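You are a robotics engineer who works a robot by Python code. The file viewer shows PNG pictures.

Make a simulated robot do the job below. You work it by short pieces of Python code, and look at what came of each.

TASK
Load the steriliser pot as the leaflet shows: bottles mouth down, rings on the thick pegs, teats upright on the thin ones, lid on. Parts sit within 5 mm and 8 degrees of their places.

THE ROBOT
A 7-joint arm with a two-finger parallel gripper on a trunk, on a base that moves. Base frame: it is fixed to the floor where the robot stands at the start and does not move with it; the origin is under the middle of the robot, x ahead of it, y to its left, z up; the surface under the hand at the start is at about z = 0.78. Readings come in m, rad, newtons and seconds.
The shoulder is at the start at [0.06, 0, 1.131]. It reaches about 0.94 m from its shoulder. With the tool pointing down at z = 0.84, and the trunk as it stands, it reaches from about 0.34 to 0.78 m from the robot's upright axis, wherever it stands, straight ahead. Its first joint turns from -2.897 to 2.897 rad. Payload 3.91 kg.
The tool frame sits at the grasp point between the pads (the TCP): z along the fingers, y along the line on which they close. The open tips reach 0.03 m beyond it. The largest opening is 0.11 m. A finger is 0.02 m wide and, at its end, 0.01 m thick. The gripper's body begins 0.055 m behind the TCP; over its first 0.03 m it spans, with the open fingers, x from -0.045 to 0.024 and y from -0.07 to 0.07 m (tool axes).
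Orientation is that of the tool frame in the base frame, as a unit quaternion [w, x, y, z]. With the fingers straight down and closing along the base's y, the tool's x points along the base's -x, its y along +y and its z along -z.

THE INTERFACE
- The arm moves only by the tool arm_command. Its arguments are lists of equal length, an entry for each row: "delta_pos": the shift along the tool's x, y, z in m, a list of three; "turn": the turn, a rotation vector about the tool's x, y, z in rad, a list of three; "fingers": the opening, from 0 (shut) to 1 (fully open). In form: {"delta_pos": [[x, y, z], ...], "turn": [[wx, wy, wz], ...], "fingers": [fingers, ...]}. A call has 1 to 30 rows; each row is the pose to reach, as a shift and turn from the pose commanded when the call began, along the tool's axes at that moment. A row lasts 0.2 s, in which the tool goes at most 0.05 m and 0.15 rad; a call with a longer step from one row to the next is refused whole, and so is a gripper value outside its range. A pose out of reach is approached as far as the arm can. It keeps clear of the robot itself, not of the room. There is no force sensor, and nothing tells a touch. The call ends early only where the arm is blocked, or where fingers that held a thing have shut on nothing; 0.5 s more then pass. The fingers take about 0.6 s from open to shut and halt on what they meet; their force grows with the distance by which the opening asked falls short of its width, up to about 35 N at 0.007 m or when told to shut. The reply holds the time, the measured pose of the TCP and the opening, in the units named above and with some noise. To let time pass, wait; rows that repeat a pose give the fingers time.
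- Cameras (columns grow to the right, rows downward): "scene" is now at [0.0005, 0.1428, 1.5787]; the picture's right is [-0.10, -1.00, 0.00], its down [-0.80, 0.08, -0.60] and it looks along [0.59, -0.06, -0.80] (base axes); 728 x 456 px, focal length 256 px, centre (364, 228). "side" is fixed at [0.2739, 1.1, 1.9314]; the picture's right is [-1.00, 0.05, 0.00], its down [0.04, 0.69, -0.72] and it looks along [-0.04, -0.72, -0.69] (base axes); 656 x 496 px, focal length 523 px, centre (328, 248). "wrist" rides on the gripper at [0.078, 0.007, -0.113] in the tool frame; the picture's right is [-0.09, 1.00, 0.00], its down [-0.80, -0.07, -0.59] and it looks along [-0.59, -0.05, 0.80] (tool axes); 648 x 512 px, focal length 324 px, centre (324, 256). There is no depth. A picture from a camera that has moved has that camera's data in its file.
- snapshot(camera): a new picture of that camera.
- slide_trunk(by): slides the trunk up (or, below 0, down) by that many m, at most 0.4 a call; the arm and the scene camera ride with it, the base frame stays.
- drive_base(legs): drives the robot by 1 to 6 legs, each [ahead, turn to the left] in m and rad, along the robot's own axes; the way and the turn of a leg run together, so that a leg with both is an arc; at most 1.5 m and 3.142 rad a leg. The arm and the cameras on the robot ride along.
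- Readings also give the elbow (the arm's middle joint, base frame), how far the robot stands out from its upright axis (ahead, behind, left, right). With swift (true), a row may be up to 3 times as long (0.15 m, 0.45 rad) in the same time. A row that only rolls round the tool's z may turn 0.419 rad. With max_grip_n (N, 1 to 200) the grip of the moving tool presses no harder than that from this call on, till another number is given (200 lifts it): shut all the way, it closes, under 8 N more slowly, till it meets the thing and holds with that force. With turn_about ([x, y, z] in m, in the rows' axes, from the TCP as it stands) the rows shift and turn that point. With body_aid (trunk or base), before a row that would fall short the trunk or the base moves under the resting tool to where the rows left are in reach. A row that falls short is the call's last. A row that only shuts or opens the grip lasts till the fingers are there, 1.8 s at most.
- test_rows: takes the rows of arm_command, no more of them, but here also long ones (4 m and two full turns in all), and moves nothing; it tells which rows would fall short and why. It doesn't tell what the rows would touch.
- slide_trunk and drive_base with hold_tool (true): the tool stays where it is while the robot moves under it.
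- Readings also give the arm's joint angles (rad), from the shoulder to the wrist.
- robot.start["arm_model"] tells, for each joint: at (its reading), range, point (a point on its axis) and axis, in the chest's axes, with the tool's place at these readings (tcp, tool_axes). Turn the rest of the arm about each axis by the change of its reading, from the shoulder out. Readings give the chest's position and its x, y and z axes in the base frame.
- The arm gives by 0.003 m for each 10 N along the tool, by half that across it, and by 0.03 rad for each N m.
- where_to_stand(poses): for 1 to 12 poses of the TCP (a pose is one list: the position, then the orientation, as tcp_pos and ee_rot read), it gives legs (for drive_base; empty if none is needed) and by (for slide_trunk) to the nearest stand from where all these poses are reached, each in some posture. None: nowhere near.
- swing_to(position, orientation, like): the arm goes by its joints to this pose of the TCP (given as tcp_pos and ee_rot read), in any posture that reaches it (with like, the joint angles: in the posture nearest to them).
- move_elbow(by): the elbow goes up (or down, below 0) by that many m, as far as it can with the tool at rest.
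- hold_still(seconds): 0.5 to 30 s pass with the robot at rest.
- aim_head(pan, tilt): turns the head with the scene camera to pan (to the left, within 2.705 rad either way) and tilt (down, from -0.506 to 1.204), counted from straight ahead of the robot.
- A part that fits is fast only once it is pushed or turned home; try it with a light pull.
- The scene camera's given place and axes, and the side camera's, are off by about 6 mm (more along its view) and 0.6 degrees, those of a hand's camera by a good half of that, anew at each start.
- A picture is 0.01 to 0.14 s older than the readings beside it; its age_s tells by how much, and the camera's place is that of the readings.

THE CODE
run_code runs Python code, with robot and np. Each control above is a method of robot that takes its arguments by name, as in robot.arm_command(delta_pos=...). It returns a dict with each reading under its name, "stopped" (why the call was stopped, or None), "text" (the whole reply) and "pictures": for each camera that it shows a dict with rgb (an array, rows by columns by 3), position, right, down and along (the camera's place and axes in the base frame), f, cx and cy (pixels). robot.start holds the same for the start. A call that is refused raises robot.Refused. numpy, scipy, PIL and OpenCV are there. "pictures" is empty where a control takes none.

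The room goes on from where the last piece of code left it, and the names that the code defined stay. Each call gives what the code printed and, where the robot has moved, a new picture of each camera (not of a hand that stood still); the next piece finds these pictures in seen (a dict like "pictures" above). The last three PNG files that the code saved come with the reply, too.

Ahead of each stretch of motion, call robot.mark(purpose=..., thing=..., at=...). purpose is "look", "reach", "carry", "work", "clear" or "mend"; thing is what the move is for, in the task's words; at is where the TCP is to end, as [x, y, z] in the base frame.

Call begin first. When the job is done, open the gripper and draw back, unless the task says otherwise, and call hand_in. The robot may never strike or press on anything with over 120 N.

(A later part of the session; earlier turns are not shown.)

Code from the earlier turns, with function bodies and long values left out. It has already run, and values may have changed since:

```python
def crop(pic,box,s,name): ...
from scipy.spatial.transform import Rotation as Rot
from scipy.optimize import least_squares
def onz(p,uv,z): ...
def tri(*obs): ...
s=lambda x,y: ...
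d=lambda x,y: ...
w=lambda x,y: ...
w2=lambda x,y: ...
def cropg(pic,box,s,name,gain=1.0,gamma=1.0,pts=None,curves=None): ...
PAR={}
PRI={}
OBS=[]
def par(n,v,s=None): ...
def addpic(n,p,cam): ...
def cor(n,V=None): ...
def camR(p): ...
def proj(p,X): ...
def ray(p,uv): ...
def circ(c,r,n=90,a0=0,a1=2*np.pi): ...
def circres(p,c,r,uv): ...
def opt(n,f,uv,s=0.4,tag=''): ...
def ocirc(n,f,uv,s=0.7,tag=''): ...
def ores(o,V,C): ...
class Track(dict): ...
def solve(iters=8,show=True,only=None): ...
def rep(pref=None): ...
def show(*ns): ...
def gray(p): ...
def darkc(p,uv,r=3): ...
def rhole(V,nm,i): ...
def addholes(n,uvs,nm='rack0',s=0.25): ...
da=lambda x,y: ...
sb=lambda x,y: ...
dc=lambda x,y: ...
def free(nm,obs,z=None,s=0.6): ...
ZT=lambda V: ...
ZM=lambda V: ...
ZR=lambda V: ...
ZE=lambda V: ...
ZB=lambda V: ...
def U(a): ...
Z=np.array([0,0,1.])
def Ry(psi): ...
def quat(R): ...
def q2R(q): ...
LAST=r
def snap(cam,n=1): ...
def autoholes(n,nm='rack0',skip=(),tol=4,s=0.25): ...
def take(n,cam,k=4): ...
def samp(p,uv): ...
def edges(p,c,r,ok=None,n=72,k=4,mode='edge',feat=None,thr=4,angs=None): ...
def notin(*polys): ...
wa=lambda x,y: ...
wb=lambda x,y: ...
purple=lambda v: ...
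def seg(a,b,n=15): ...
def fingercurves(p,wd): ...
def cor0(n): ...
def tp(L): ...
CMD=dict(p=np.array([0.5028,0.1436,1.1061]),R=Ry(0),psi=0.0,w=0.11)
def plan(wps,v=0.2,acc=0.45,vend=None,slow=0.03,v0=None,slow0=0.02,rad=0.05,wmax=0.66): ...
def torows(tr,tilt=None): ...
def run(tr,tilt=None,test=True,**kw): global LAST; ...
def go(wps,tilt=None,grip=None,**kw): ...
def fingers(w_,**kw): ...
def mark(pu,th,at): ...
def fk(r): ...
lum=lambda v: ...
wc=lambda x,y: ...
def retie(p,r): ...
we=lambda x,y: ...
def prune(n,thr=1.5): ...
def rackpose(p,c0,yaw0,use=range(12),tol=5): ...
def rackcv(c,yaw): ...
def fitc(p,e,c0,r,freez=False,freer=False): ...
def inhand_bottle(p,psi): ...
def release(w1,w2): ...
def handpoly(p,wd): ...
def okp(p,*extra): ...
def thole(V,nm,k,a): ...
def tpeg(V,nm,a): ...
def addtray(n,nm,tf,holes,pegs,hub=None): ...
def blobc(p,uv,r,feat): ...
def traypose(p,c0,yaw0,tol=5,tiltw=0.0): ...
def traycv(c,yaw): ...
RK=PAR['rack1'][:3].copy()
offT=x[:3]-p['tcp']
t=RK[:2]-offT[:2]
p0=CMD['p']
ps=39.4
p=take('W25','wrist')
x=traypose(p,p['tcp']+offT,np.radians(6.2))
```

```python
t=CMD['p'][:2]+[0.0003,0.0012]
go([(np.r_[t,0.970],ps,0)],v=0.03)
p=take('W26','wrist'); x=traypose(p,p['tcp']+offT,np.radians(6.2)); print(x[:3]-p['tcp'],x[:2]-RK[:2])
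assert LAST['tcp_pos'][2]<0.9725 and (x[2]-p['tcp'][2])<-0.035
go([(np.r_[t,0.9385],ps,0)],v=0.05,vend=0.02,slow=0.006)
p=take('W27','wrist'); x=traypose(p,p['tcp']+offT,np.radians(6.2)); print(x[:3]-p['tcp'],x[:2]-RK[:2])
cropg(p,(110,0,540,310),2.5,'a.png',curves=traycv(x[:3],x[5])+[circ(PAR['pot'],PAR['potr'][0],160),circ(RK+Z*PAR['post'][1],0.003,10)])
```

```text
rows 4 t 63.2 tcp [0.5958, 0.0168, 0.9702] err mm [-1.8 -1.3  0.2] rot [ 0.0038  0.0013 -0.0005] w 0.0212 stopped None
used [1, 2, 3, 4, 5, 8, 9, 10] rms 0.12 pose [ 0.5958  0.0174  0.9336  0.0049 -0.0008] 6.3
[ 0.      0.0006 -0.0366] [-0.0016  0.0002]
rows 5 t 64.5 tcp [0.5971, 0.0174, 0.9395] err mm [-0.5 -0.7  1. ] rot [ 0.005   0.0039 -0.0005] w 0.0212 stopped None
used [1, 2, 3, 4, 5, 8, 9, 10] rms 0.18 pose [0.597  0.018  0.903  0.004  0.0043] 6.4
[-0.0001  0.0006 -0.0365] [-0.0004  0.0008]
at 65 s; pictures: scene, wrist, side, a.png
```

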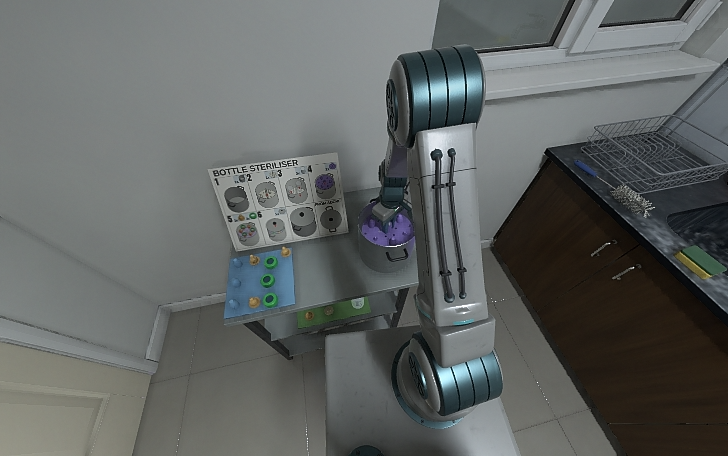

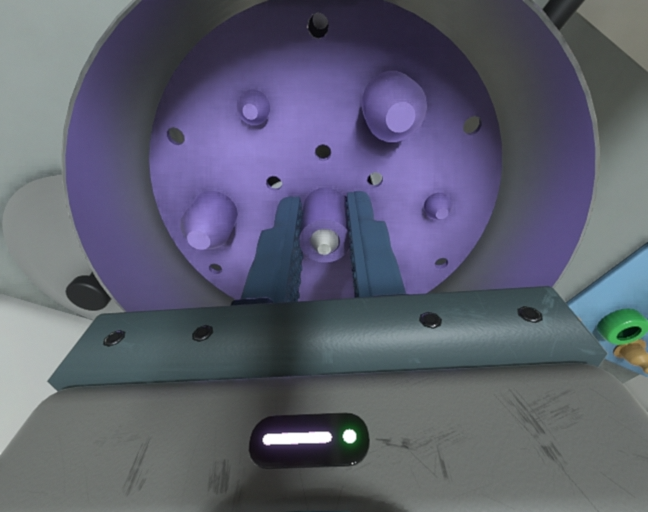

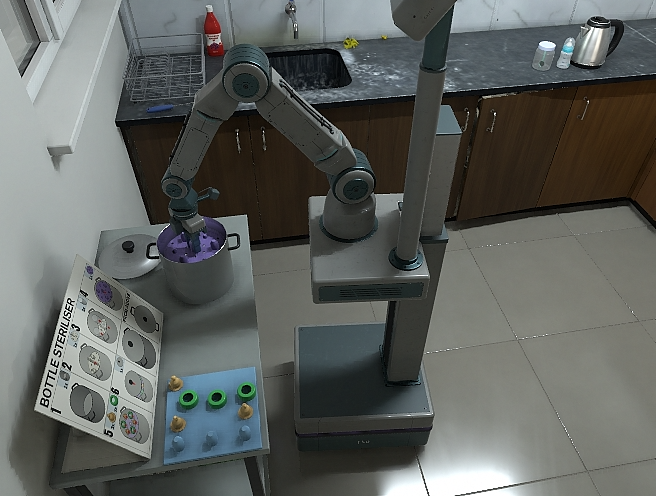

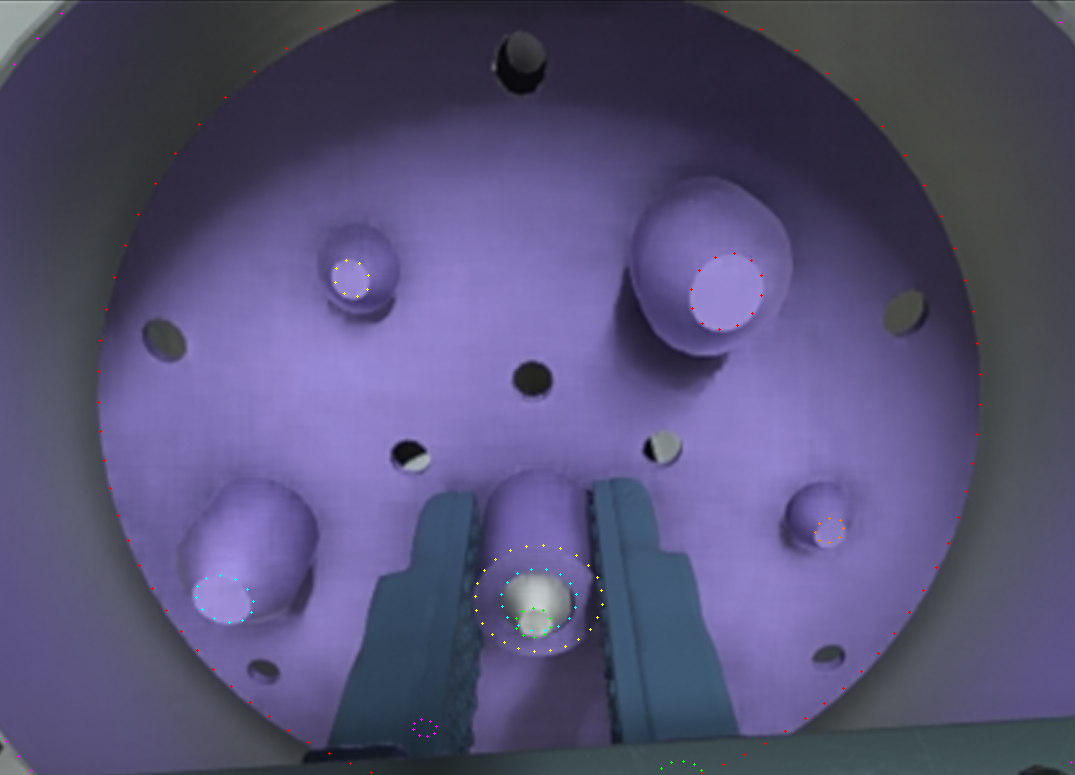

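```python
mark('clear','purple tray',CMD['p'])
fingers(0.04)
p=take('W28','wrist'); x=traypose(p,p['tcp']+offT,np.radians(6.2)); TR=x.copy()
cropg(p,(110,0,540,310),2.5,'a.png',curves=traycv(x[:3],x[5])+[circ(RK+Z*PAR['post'][1],0.003,10)])
cropg(cor('W13'),(40,50,240,260),5,'b.png',1.1,0.9)
cropg(cor('W18'),(50,90,290,240),5,'c.png',1.3,0.9)
```

```text
rows 1 t 65.3 tcp [0.5972, 0.0175, 0.9395] err mm [-0.4 -0.6  1. ] rot [ 0.0019  0.0007 -0.0005] w 0.0401 stopped None
used [1, 2, 3, 4, 8, 9, 10] rms 0.19 pose [ 0.597   0.0184  0.9005 -0.0031  0.0049] 6.4
at 65 s; pictures: scene, wrist, side, a.png, b.png, c.png
```

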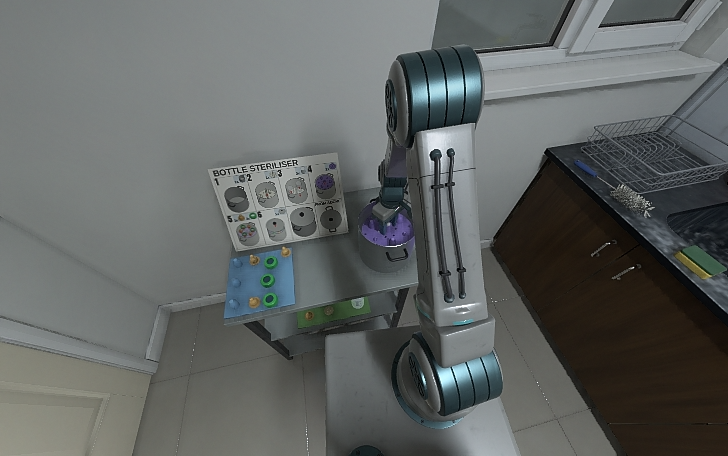

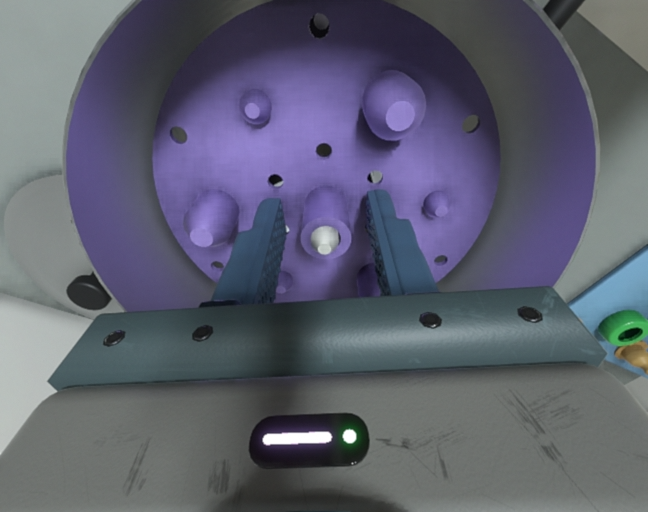

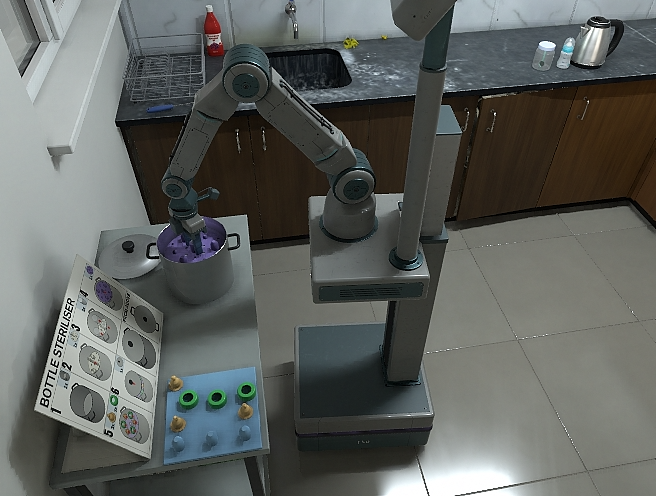

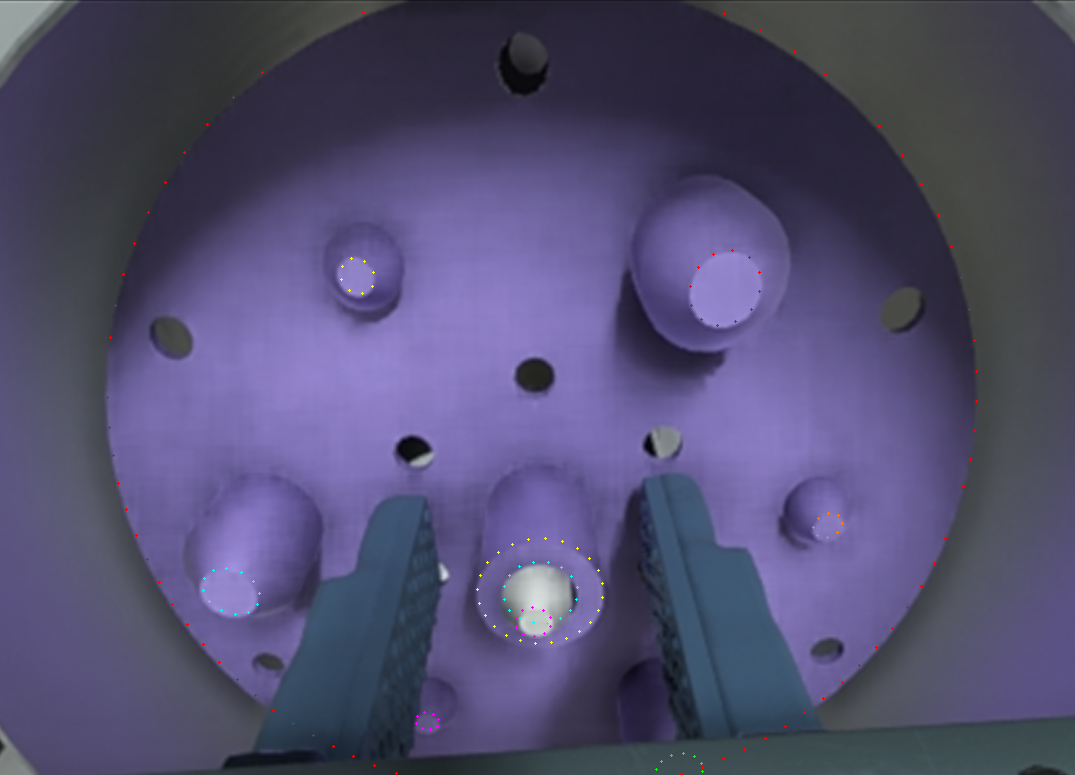

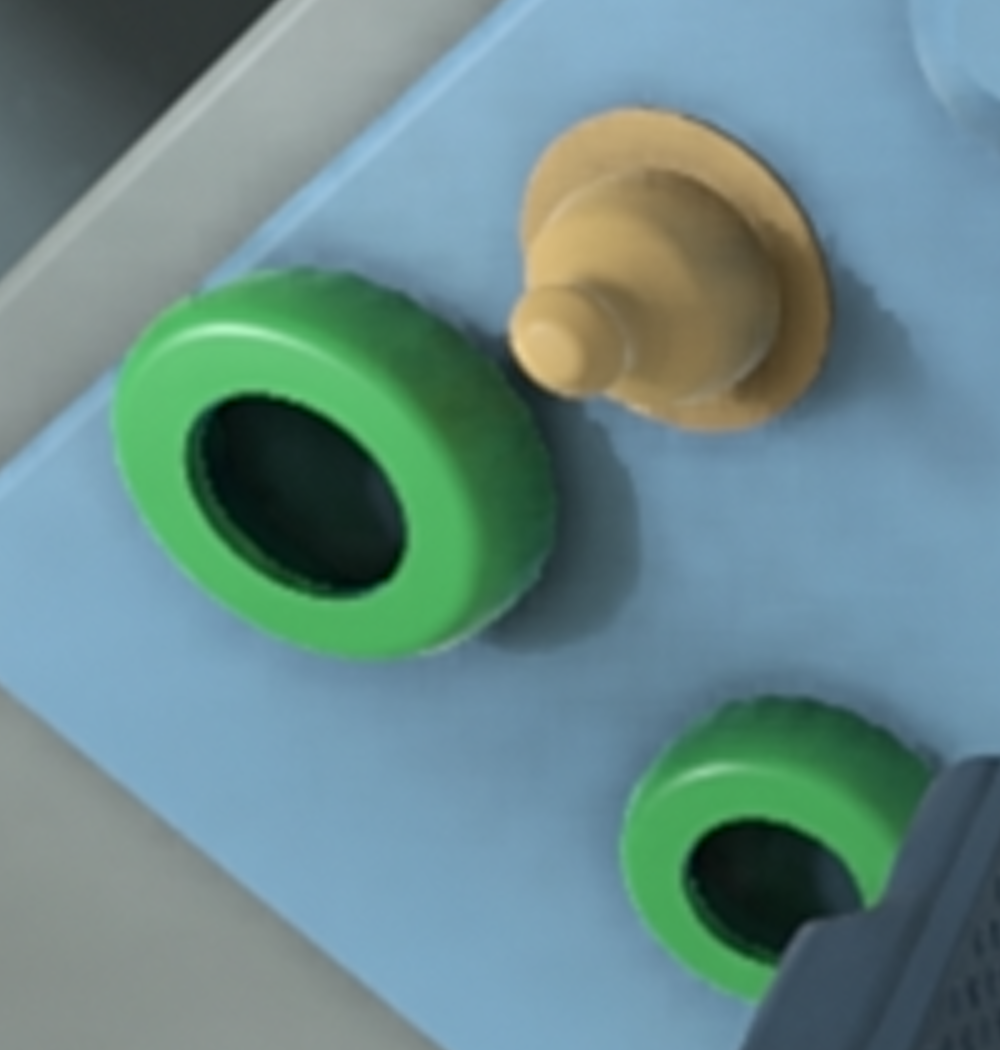

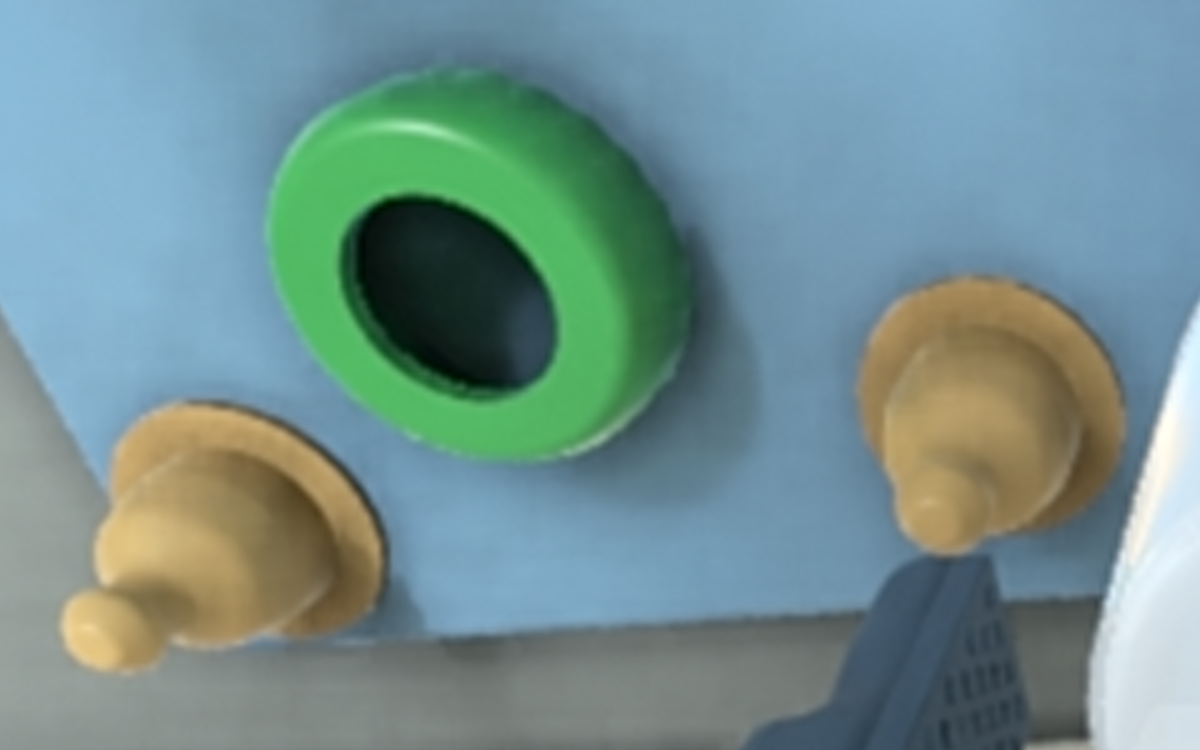

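```python
PRI['math']=(np.array([0.005]),np.array([0.004]))
green=lambda v:v[...,1]-0.5*(v[...,0]+v[...,2])
tan=lambda v:v[...,0]-v[...,2]
par('ringr',[0.013,0.024]); par('flange',[0.002,0.0195],[0.0008,0.01])
for it in range(2):
    OBS[:]=[o for o in OBS if o['tag'] not in('rh','tf')]; EE={}
    for n in ['W2','W3','W8','W9','W13','W18']:
        p=cor(n); ok=okp(p); EE[n]=[]
        for k in ['ring1','ring2','ring3']:
            e=edges(p,np.r_[PAR[k],ZR(PAR)],PAR['ringr'][0],ok,n=24,k=4-it*1.5,feat=lambda v:-v[...,1],thr=8)
            if len(e)>=14: ocirc(n,lambda V,k=k:(np.r_[V[k],ZR(V)],V['ringr'][0]),e,0.8,'rh'); EE[n]+=list(e)
        for k in ['teat1','teat2','teat3']:
            c=np.r_[PAR[k],ZM(PAR)+PAR['flange'][0]]; dv=p['position']-c; a0=np.degrees(np.arctan2(dv[1],dv[0]))
            if (n,k) in [('W8','teat2'),('W13','teat2'),('W9','teat2')]: continue
            e=edges(p,c,PAR['flange'][1],ok,angs=a0+np.r_[-110:111:11],k=4-it*1.5,feat=tan,thr=8)
            if len(e)>=14: ocirc(n,lambda V,k=k:(np.r_[V[k],ZM(V)+V['flange'][0]],V['flange'][1]),e,0.8,'tf'); EE[n]+=list(e)
    if it==0:
        opt('W13',lambda V:np.r_[V['teat1'],ZE(V)],(40+569/5,50+341/5),0.6,'teat')
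        opt('W18',lambda V:np.r_[V['teat3'],ZE(V)],(50+113/5,90+631/5),0.6,'teat'); opt('W18',lambda V:np.r_[V['teat2'],ZE(V)],(50+944/5,90+509/5),0.6,'teat')
    solve(3,False)
show('c_wrist','zt','math','ringh','ringr','flange','teath','ring1','ring2','ring3','teat1','teat2','teat3'); print(ZM(PAR),ZR(PAR),ZE(PAR))
def teatcv(c): return [circ(c+Z*0.002,PAR['flange'][1],40),circ(c+Z*0.003,0.0135,30),circ(c+Z*0.013,0.0135,30),circ(c+Z*0.02,0.011,30),circ(c+Z*PAR['teath'][0],0.006,16)]
def ringcv(c): return [circ(c,0.024,50),circ(c+Z*PAR['ringh'][0],PAR['ringr'][0],30),circ(c+Z*(PAR['ringh'][0]-0.002),0.0235,50)]
cv=sum([teatcv(np.r_[PAR[k],ZM(PAR)])+[np.zeros((1,3))] for k in('teat1','teat2','teat3')],[])+sum([ringcv(np.r_[PAR[k],ZM(PAR)]) for k in('ring1','ring2','ring3')],[])
cropg(cor('W18'),(50,90,290,240),5,'c.png',1.3,0.9,curves=cv)
cropg(cor('W3'),(450,195,648,305),6,'b.png',1.1,0.9,curves=cv)
cropg(cor('W25'),(565,270,648,355),10,'a.png',1.1,0.9,curves=cv)
```

```text
c_wrist [ 0.0008 -0.0007  0.0021  0.0011 -0.0077 -0.0022] +- [0.0002 0.0003 0.0007 0.0011 0.0008 0.0007]
zt [0.7778] +- [0.002]
math [0.0079] +- [0.002]
ringh [0.0192] +- [0.0007]
ringr [0.0124 0.024 ] +- [0.  0.3]
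flange [0.0025 0.018 ] +- [0.0007 0.0001]
teath [0.0341] +- [0.0007]
ring1 [0.4408 0.4129] +- [0.0004 0.0003]
ring2 [0.5106 0.4297] +- [0.0004 0.0003]
ring3 [0.579  0.4269] +- [0.0004 0.0003]
teat1 [0.4407 0.4639] +- [0.0004 0.0003]
teat2 [0.5964 0.4876] +- [0.0004 0.0003]
teat3 [0.6184 0.3798] +- [0.0004 0.0003]
0.785688114683736 0.8048889877283492 0.8197566452660774
at 65 s; pictures: c.png, b.png, a.png
```

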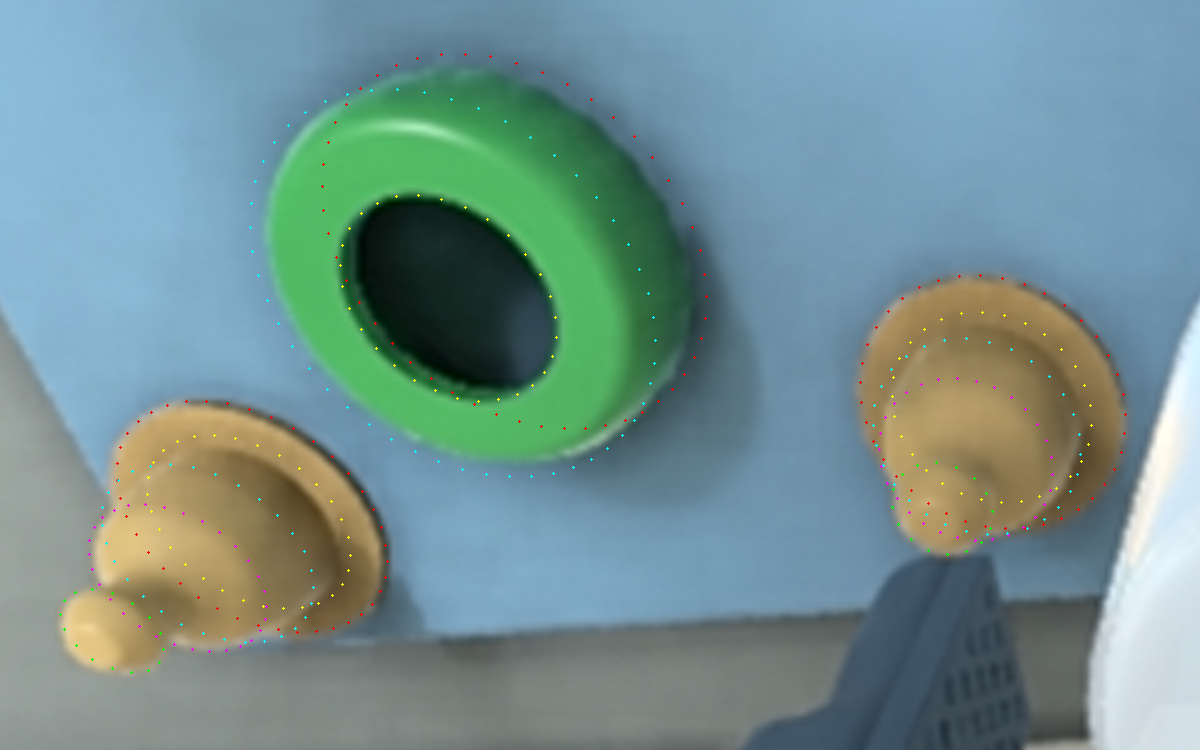

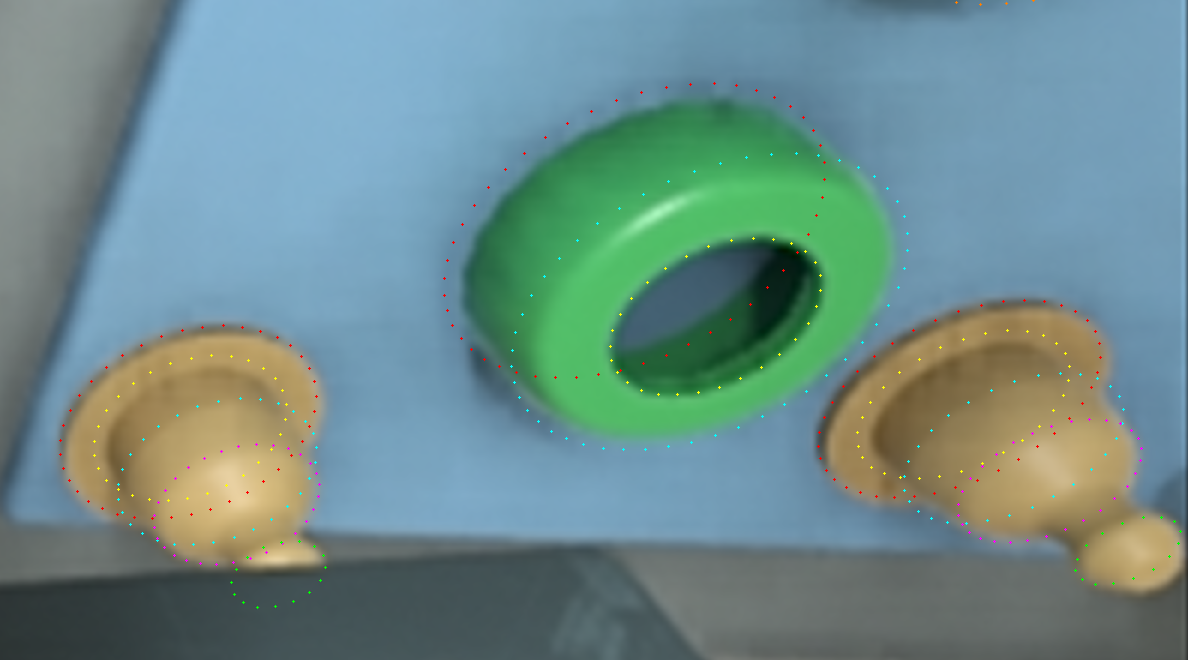

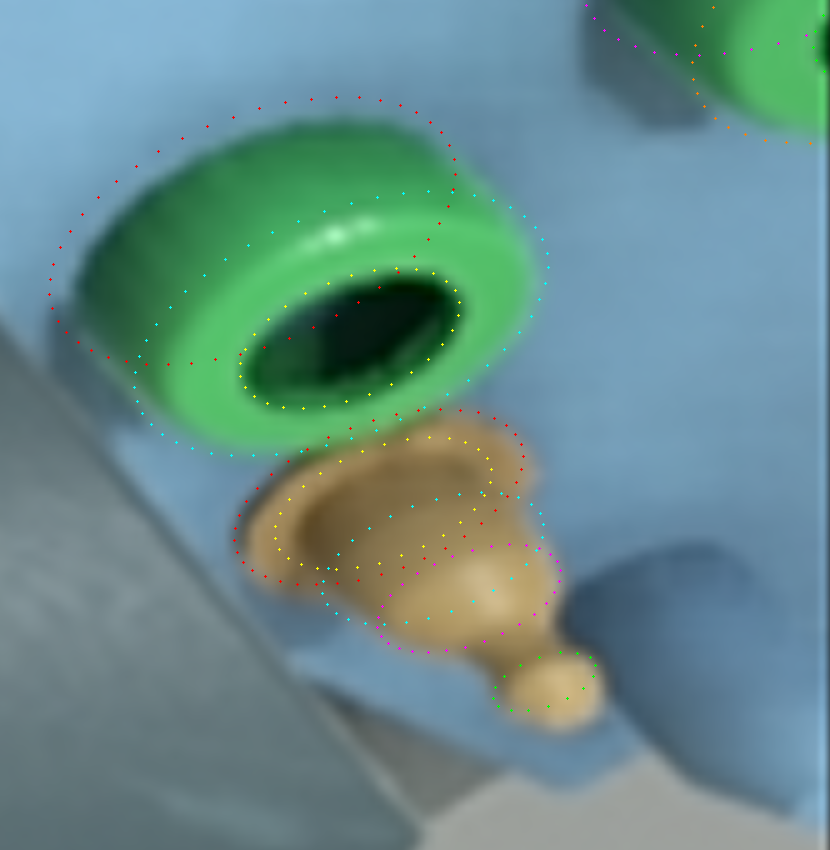

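```python
OBJ={k:(PAR[k].copy(),0.022) for k in('ring1','ring2','ring3')}; OBJ.update({k:(PAR[k].copy(),0.018) for k in('teat1','teat2','teat3')}); OBJ.update({k:(PAR[k].copy(),0.013) for k in('b1','b2','b3')})
def clear(k,psi,wd,gone=()):
    c=OBJ[k][0]; m=1
    for j,(q,r) in OBJ.items():
        if j==k or j in gone: continue
        l=(Ry(psi).T@np.r_[q-c,0])[:2]
        dx=max(abs(l[0])-0.01,0); dy=max(abs(abs(l[1])-wd/2-0.006)-0.006,0); m=min(m,np.hypot(dx,dy)-r)
    return round(m*1e3)
A=range(-70,80,10); print(list(A))
for k in('ring1','ring2','ring3'): print(k,[clear(k,a,0.06) for a in A])
for k in('teat1','teat2','teat3'): print(k,[clear(k,a,0.042,('ring1','ring2','ring3')) for a in A])
```

```text
[-70, -60, -50, -40, -30, -20, -10, 0, 10, 20, 30, 40, 50, 60, 70]
ring1 [7, 7, 9, 5, -2, -8, -10, -9, -10, -9, -2, 5, 11, 16, 13]
ring2 [5, 7, 9, 14, 21, 28, 34, 39, 35, 28, 22, 18, 12, 7, 4]
ring3 [5, 9, 9, 4, 2, 3, 3, 2, 5, 1, 0, 1, 0, 1, 4]
teat1 [33, 29, 24, 19, 14, 12, 11, 12, 12, 11, 12, 15, 20, 25, 30]
teat2 [32, 28, 25, 19, 14, 9, 7, 7, 8, 7, 6, 8, 12, 17, 22]
teat3 [81, 76, 71, 66, 62, 59, 58, 58, 59, 58, 58, 59, 61, 65, 69]
at 65 s; pictures: none, as the robot has not moved
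```

```python
def reach_mat(k,thing,psi,wd,z):
    b=PAR[k]; p0=CMD['p']
    mark('reach',thing,np.r_[b,z])
    go([(np.r_[p0[:2],1.035],CMD['psi'],CMD['w'],(0.045,0.06)),(np.r_[b,0.975],psi,wd,(0.14,0.09)),(np.r_[b,z],psi,wd)],v=0.22,v0=0.1,slow0=0.03,vend=0.08,slow=0.03)
def ringpos(p,z,c0=None):
    c=np.r_[p['tcp'][:2] if c0 is None else c0,z]
    for k in (7,3):
        e=edges(p,c,PAR['ringr'][0],n=36,k=k,feat=lambda v:-v[...,1],thr=6); c,r,res,n=fitc(p,e,c,PAR['ringr'][0])
    o=p['Rt'].T@(c-p['tcp']); print('ring',c,'in tool',(o*1e3).round(1),round(res,2),n); return o,c
def ringcv(c): return [circ(c-Z*0.019,0.022,50),circ(c,PAR['ringr'][0],30),circ(c-Z*0.002,0.0215,50)]
reach_mat('ring1','ring',55,0.06,0.820)
p=take('W29','wrist'); o,c=ringpos(p,0.805)
cropg(p,(200,110,450,300),4,'a.png',curves=ringcv(c))
```

```text
rows 19 t 69.5 tcp [0.4396, 0.4131, 0.8209] err mm [-1.2  0.2  0.9] rot [ 0.0018 -0.0035 -0.0022] w 0.058 stopped None
ring [0.44   0.4132 0.805 ] in tool [-0.2 -0.3 15.9] 0.37 36
at 70 s; pictures: scene, wrist, side, a.png
```

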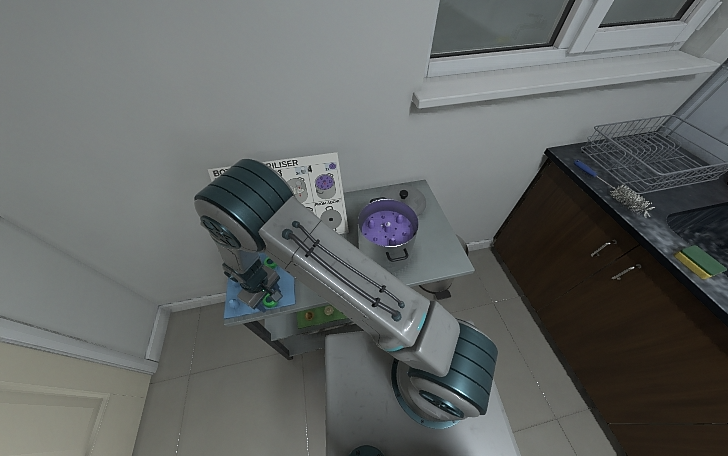

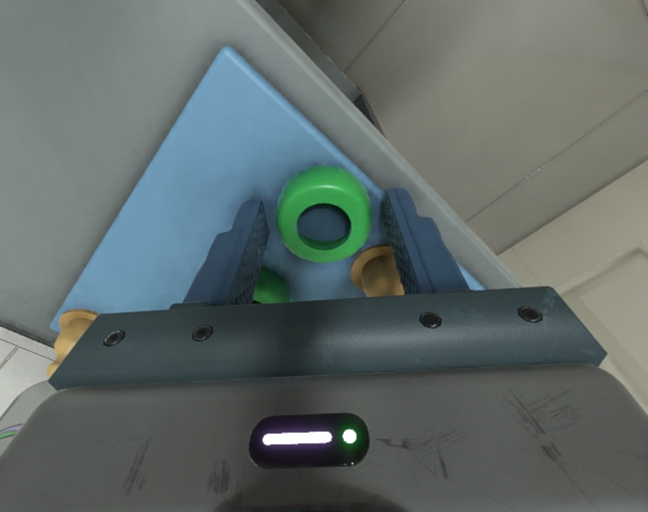

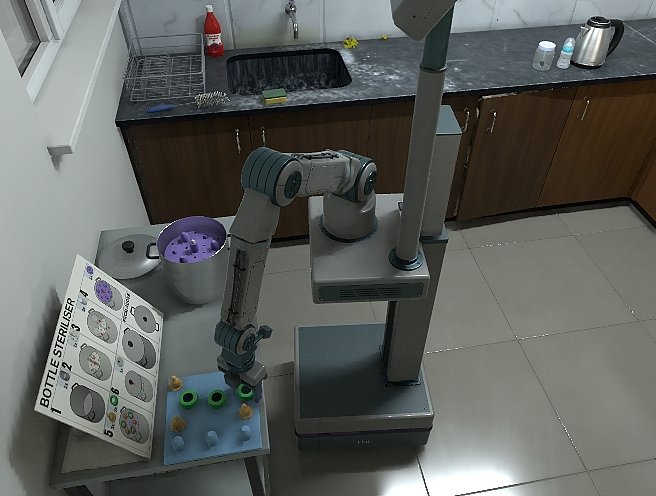

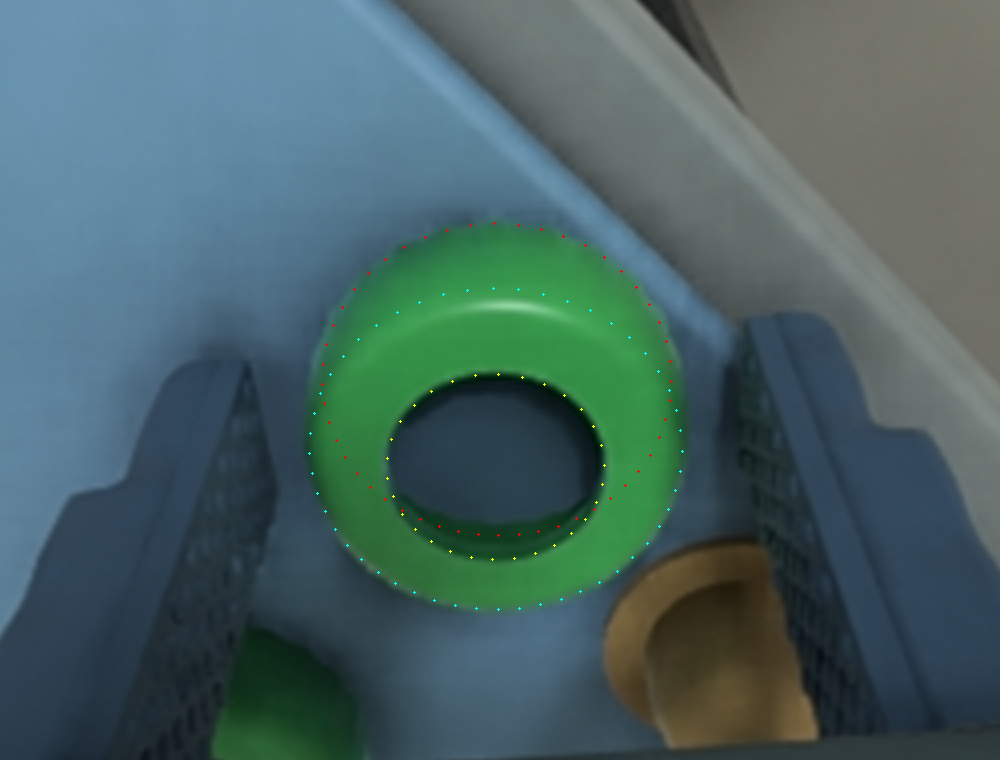

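```python
def pegxyz(x,a,h=0.0): return x[:3]+(Rot.from_rotvec([x[3],x[4],0])*Rot.from_rotvec([0,0,x[5]])).apply(0.056*U(np.radians(a))+Z*h)
def carry_pot(thing,t,psi,zh,zf):
    p0=CMD['p']; mark('carry',thing,np.r_[t,zf])
    go([(np.r_[p0[:2],0.99],CMD['psi'],0,(0.12,0.14)),(np.r_[t,1.045],psi,0,(0.07,0.05)),(np.r_[t,zh],psi,0)],v=0.22,v0=0.1,slow0=0.02,vend=0.08,slow=0.02)
fingers(0.0,max_grip_n=15); ZG=LAST['tcp_pos'][2]
p=take('W30','wrist'); o,c=ringpos(p,0.805); DZ=p['tcp'][2]-0.805
ps=55; t=pegxyz(TR,60,0.02)[:2]-(Ry(ps)@o)[:2]
carry_pot('ring',t,ps,0.970,0.936)
p=take('W31','wrist'); o,c=ringpos(p,p['tcp'][2]-DZ); x=traypose(p,TR[:3],TR[5]); print('ring-peg',(c-pegxyz(x,60,0.02)))
cropg(p,(140,0,510,310),3,'a.png',curves=traycv(x[:3],x[5])+ringcv(c))
```

```text
rows 1 t 70.8 tcp [0.4398, 0.4129, 0.8211] err mm [-1.  -0.   1.1] rot [ 0.0009 -0.0018 -0.0022] w 0.0432 stopped None
ring [0.44   0.4135 0.805 ] in tool [-0.6  0.2 16.1] 0.35 36
rows 17 t 74.6 tcp [0.6203, 0.0697, 0.9705] err mm [0.9 0.6 0.5] rot [ 0.0009 -0.0018 -0.0022] w 0.0433 stopped None
ring [0.6204 0.0703 0.9544] in tool [-0.6  0.3 16.1] 0.31 34
used [1, 2, 5, 6, 7, 8, 10, 11] rms 0.43 pose [ 0.5983  0.0195  0.9009 -0.0063  0.0101] 6.3
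ring-peg [-0.0005 -0.0005  0.034 ]
at 75 s; pictures: scene, wrist, side, a.png
```

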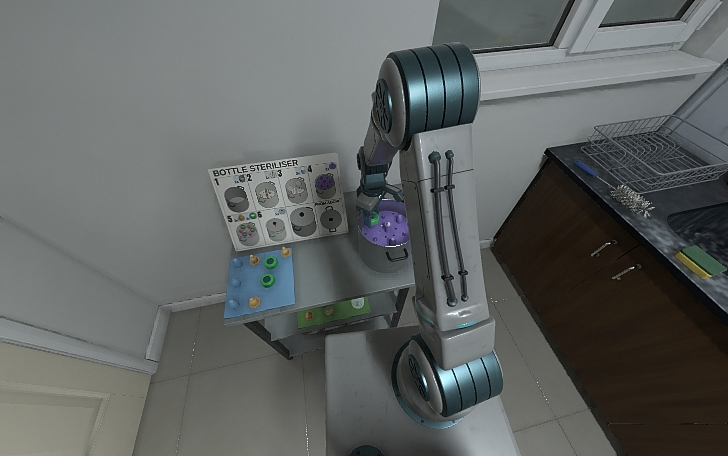

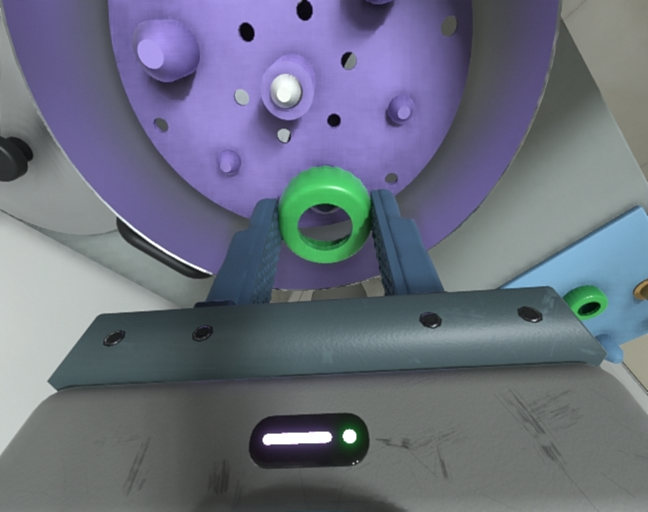

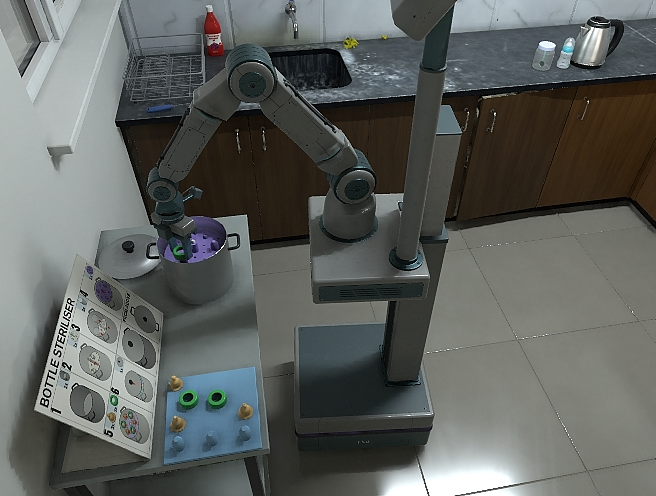

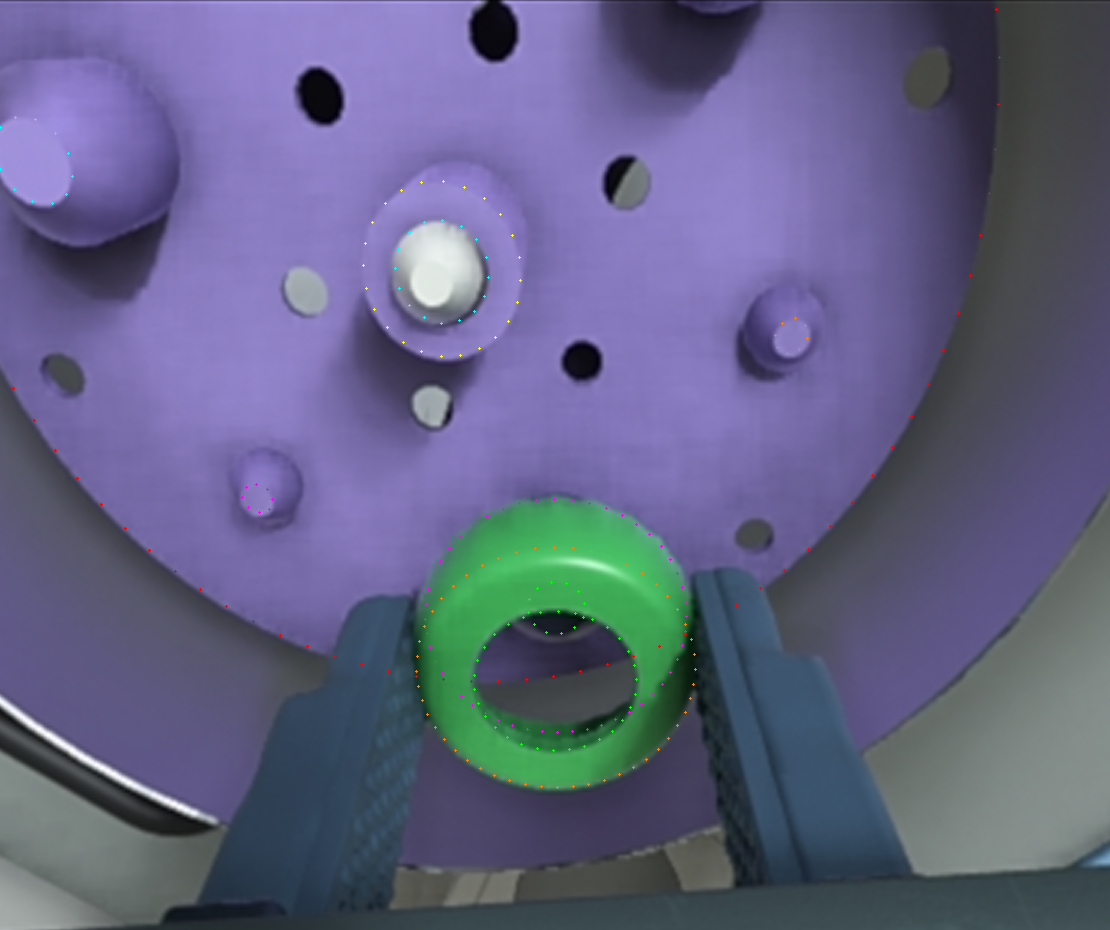

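```python
def lower_ring(n,x,a,c,DZ):
    d_=pegxyz(x,a,0.02)[:2]-c[:2]; zf=pegxyz(x,a)[2]+0.001+0.019+DZ-0.0003
    go([(np.r_[CMD['p'][:2]+d_,zf],CMD['psi'],0)],v=0.05,vend=0.025,slow=0.012)
    p=take(n,'wrist'); o,c=ringpos(p,p['tcp'][2]-DZ); x=traypose(p,x[:3],x[5]); print('ring-peg',(c-pegxyz(x,a,0.02)))
    assert LAST['tcp_pos'][2]-zf<0.0025 and np.linalg.norm(c-pegxyz(x,a,0.02))<0.004
    mark('clear','ring',CMD['p']); fingers(0.054)
    p=take(n+'b','wrist'); x=traypose(p,x[:3],x[5]); o,c=ringpos(p,pegxyz(x,a,0.02)[2]); print('ring-peg',(c-pegxyz(x,a,0.02)))
    cropg(p,(140,0,510,310),3,'a.png',curves=traycv(x[:3],x[5])+ringcv(c)); return x
TR=lower_ring('W32',x,60,c,DZ)
```

```text
rows 6 t 76.2 tcp [0.6194, 0.0696, 0.9364] err mm [-0.6 -0.1  0.2] rot [ 0.0027 -0.0009 -0.0022] w 0.0433 stopped None
ring [0.6196 0.0701 0.9203] in tool [-0.5  0.2 16.1] 0.37 36
used [7] rms 0.0 pose [ 0.5971  0.0181  0.9004 -0.0016 -0.0002] 6.5
ring-peg [ 0.0002  0.0006 -0.    ]
rows 1 t 76.8 tcp [0.6197, 0.0699, 0.9365] err mm [-0.3  0.2  0.3] rot [ 0.0009 -0.0018 -0.0022] w 0.0544 stopped None
used [2, 5, 7, 8, 10, 11] rms 0.18 pose [0.597  0.018  0.9004 0.0017 0.0024] 6.3
ring [0.6195 0.0699 0.9204] in tool [ 0.1  0.2 16.1] 0.21 36
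ring-peg [-0.0001  0.0006  0.    ]
at 77 s; pictures: scene, wrist, side, a.png
```

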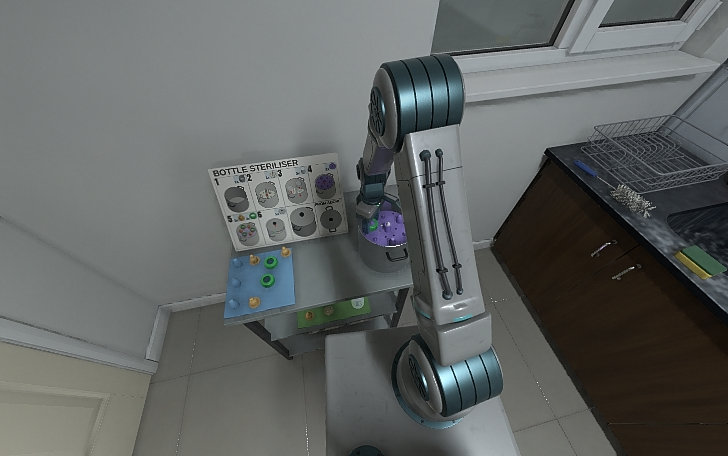

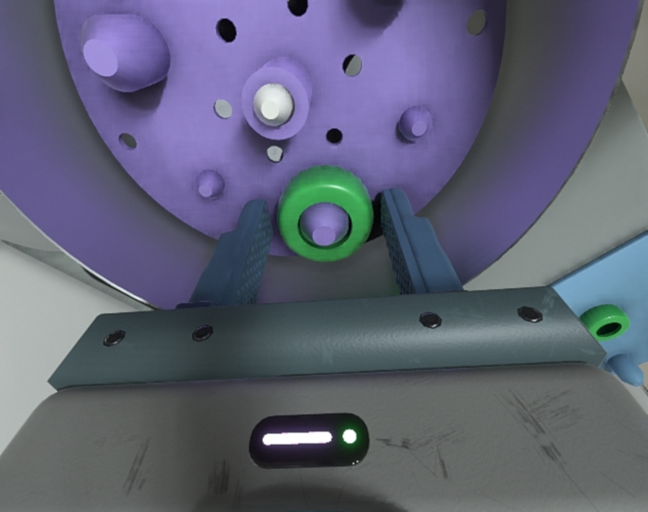

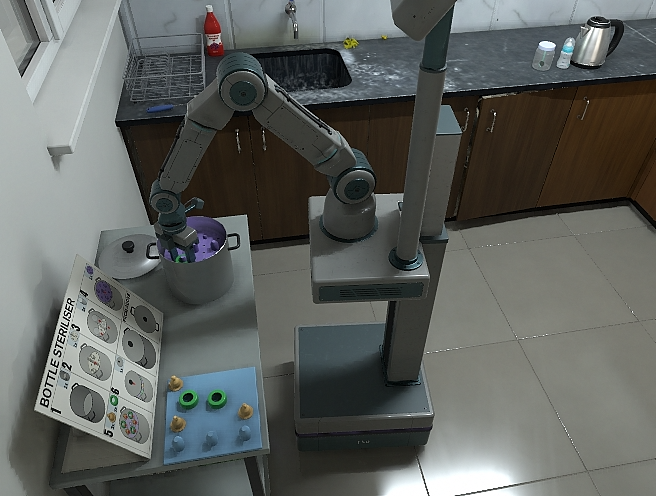

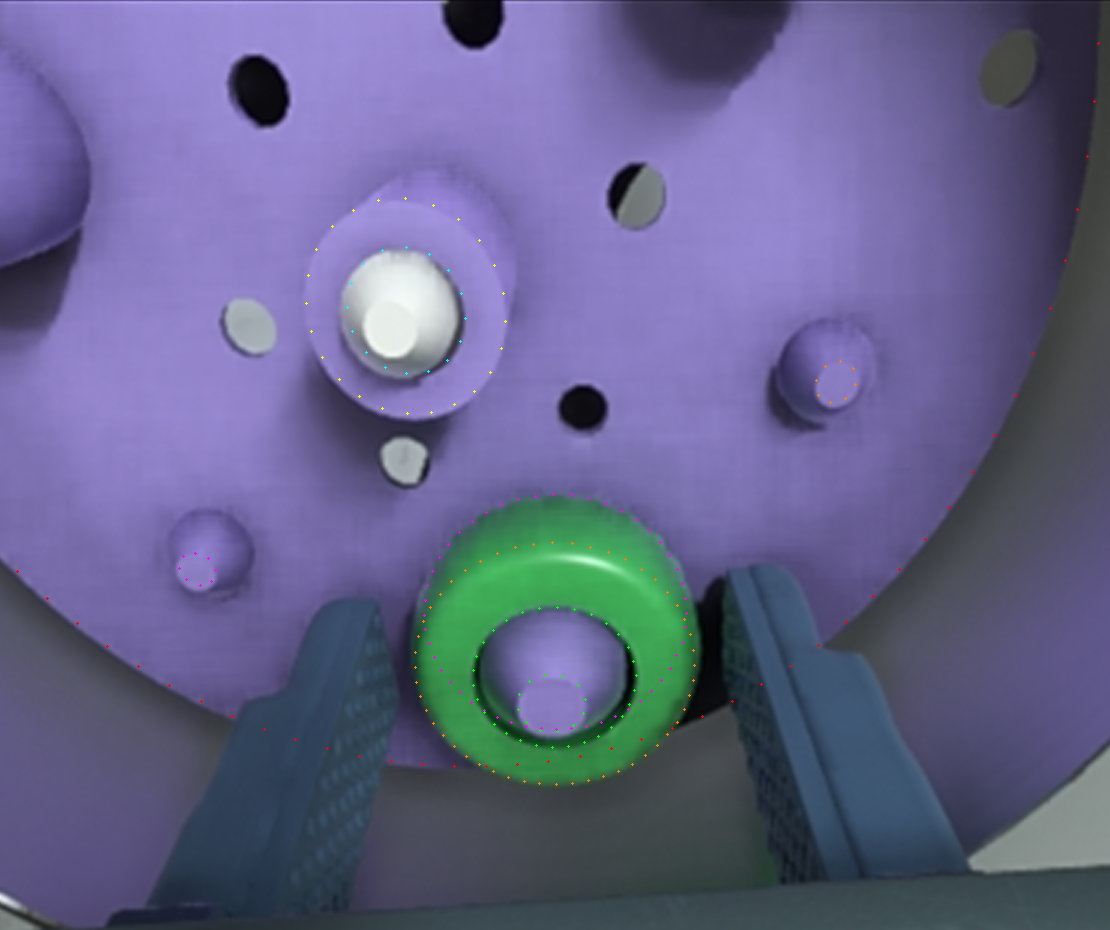

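```python
reach_mat('ring2','ring',6,0.06,0.820)
p=take('W33','wrist'); o,c=ringpos(p,0.805); assert np.linalg.norm(o[:2])<0.004
fingers(0.0,max_grip_n=15); assert 0.040<LAST['width']<0.046
p=take('W34','wrist'); o,c=ringpos(p,0.805); DZ=p['tcp'][2]-0.805
ps=6; t=pegxyz(TR,180,0.02)[:2]-(Ry(ps)@o)[:2]
carry_pot('ring',t,ps,0.970,0.936)
p=take('W35','wrist'); o,c=ringpos(p,p['tcp'][2]-DZ); x=traypose(p,TR[:3],TR[5],tiltw=30); print('ring-peg',(c-pegxyz(x,180,0.02)),c-pegxyz(TR,180,0.02))
cropg(p,(140,0,510,310),3,'a.png',curves=traycv(TR[:3],TR[5])+ringcv(c))
```

```text
rows 18 t 80.8 tcp [0.5113, 0.4299, 0.821] err mm [0.7 0.2 1. ] rot [-0.004  -0.0002 -0.0047] w 0.0604 stopped None
ring [0.5106 0.43   0.805 ] in tool [ 0.6  0.2 16. ] 0.21 36
rows 1 t 82.2 tcp [0.511, 0.4299, 0.8206] err mm [0.4 0.2 0.6] rot [-0.004  -0.0002 -0.0047] w 0.0439 stopped None
ring [0.5106 0.4301 0.805 ] in tool [ 0.4  0.3 15.6] 0.21 36
rows 17 t 86.0 tcp [0.5417, 0.0114, 0.9721] err mm [-0.2 -0.2  2.1] rot [-0.0041  0.0018 -0.0007] w 0.0439 stopped None
ring [0.5413 0.0115 0.9565] in tool [ 0.4  0.2 15.6] 0.23 36
used [1, 2, 3] rms 0.42 pose [ 0.5977  0.0179  0.9018 -0.0087 -0.0023] 6.2
ring-peg [-0.0007 -0.0006  0.0348] [-0.0002 -0.0003  0.036 ]
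at 86 s; pictures: scene, wrist, side, a.png
```

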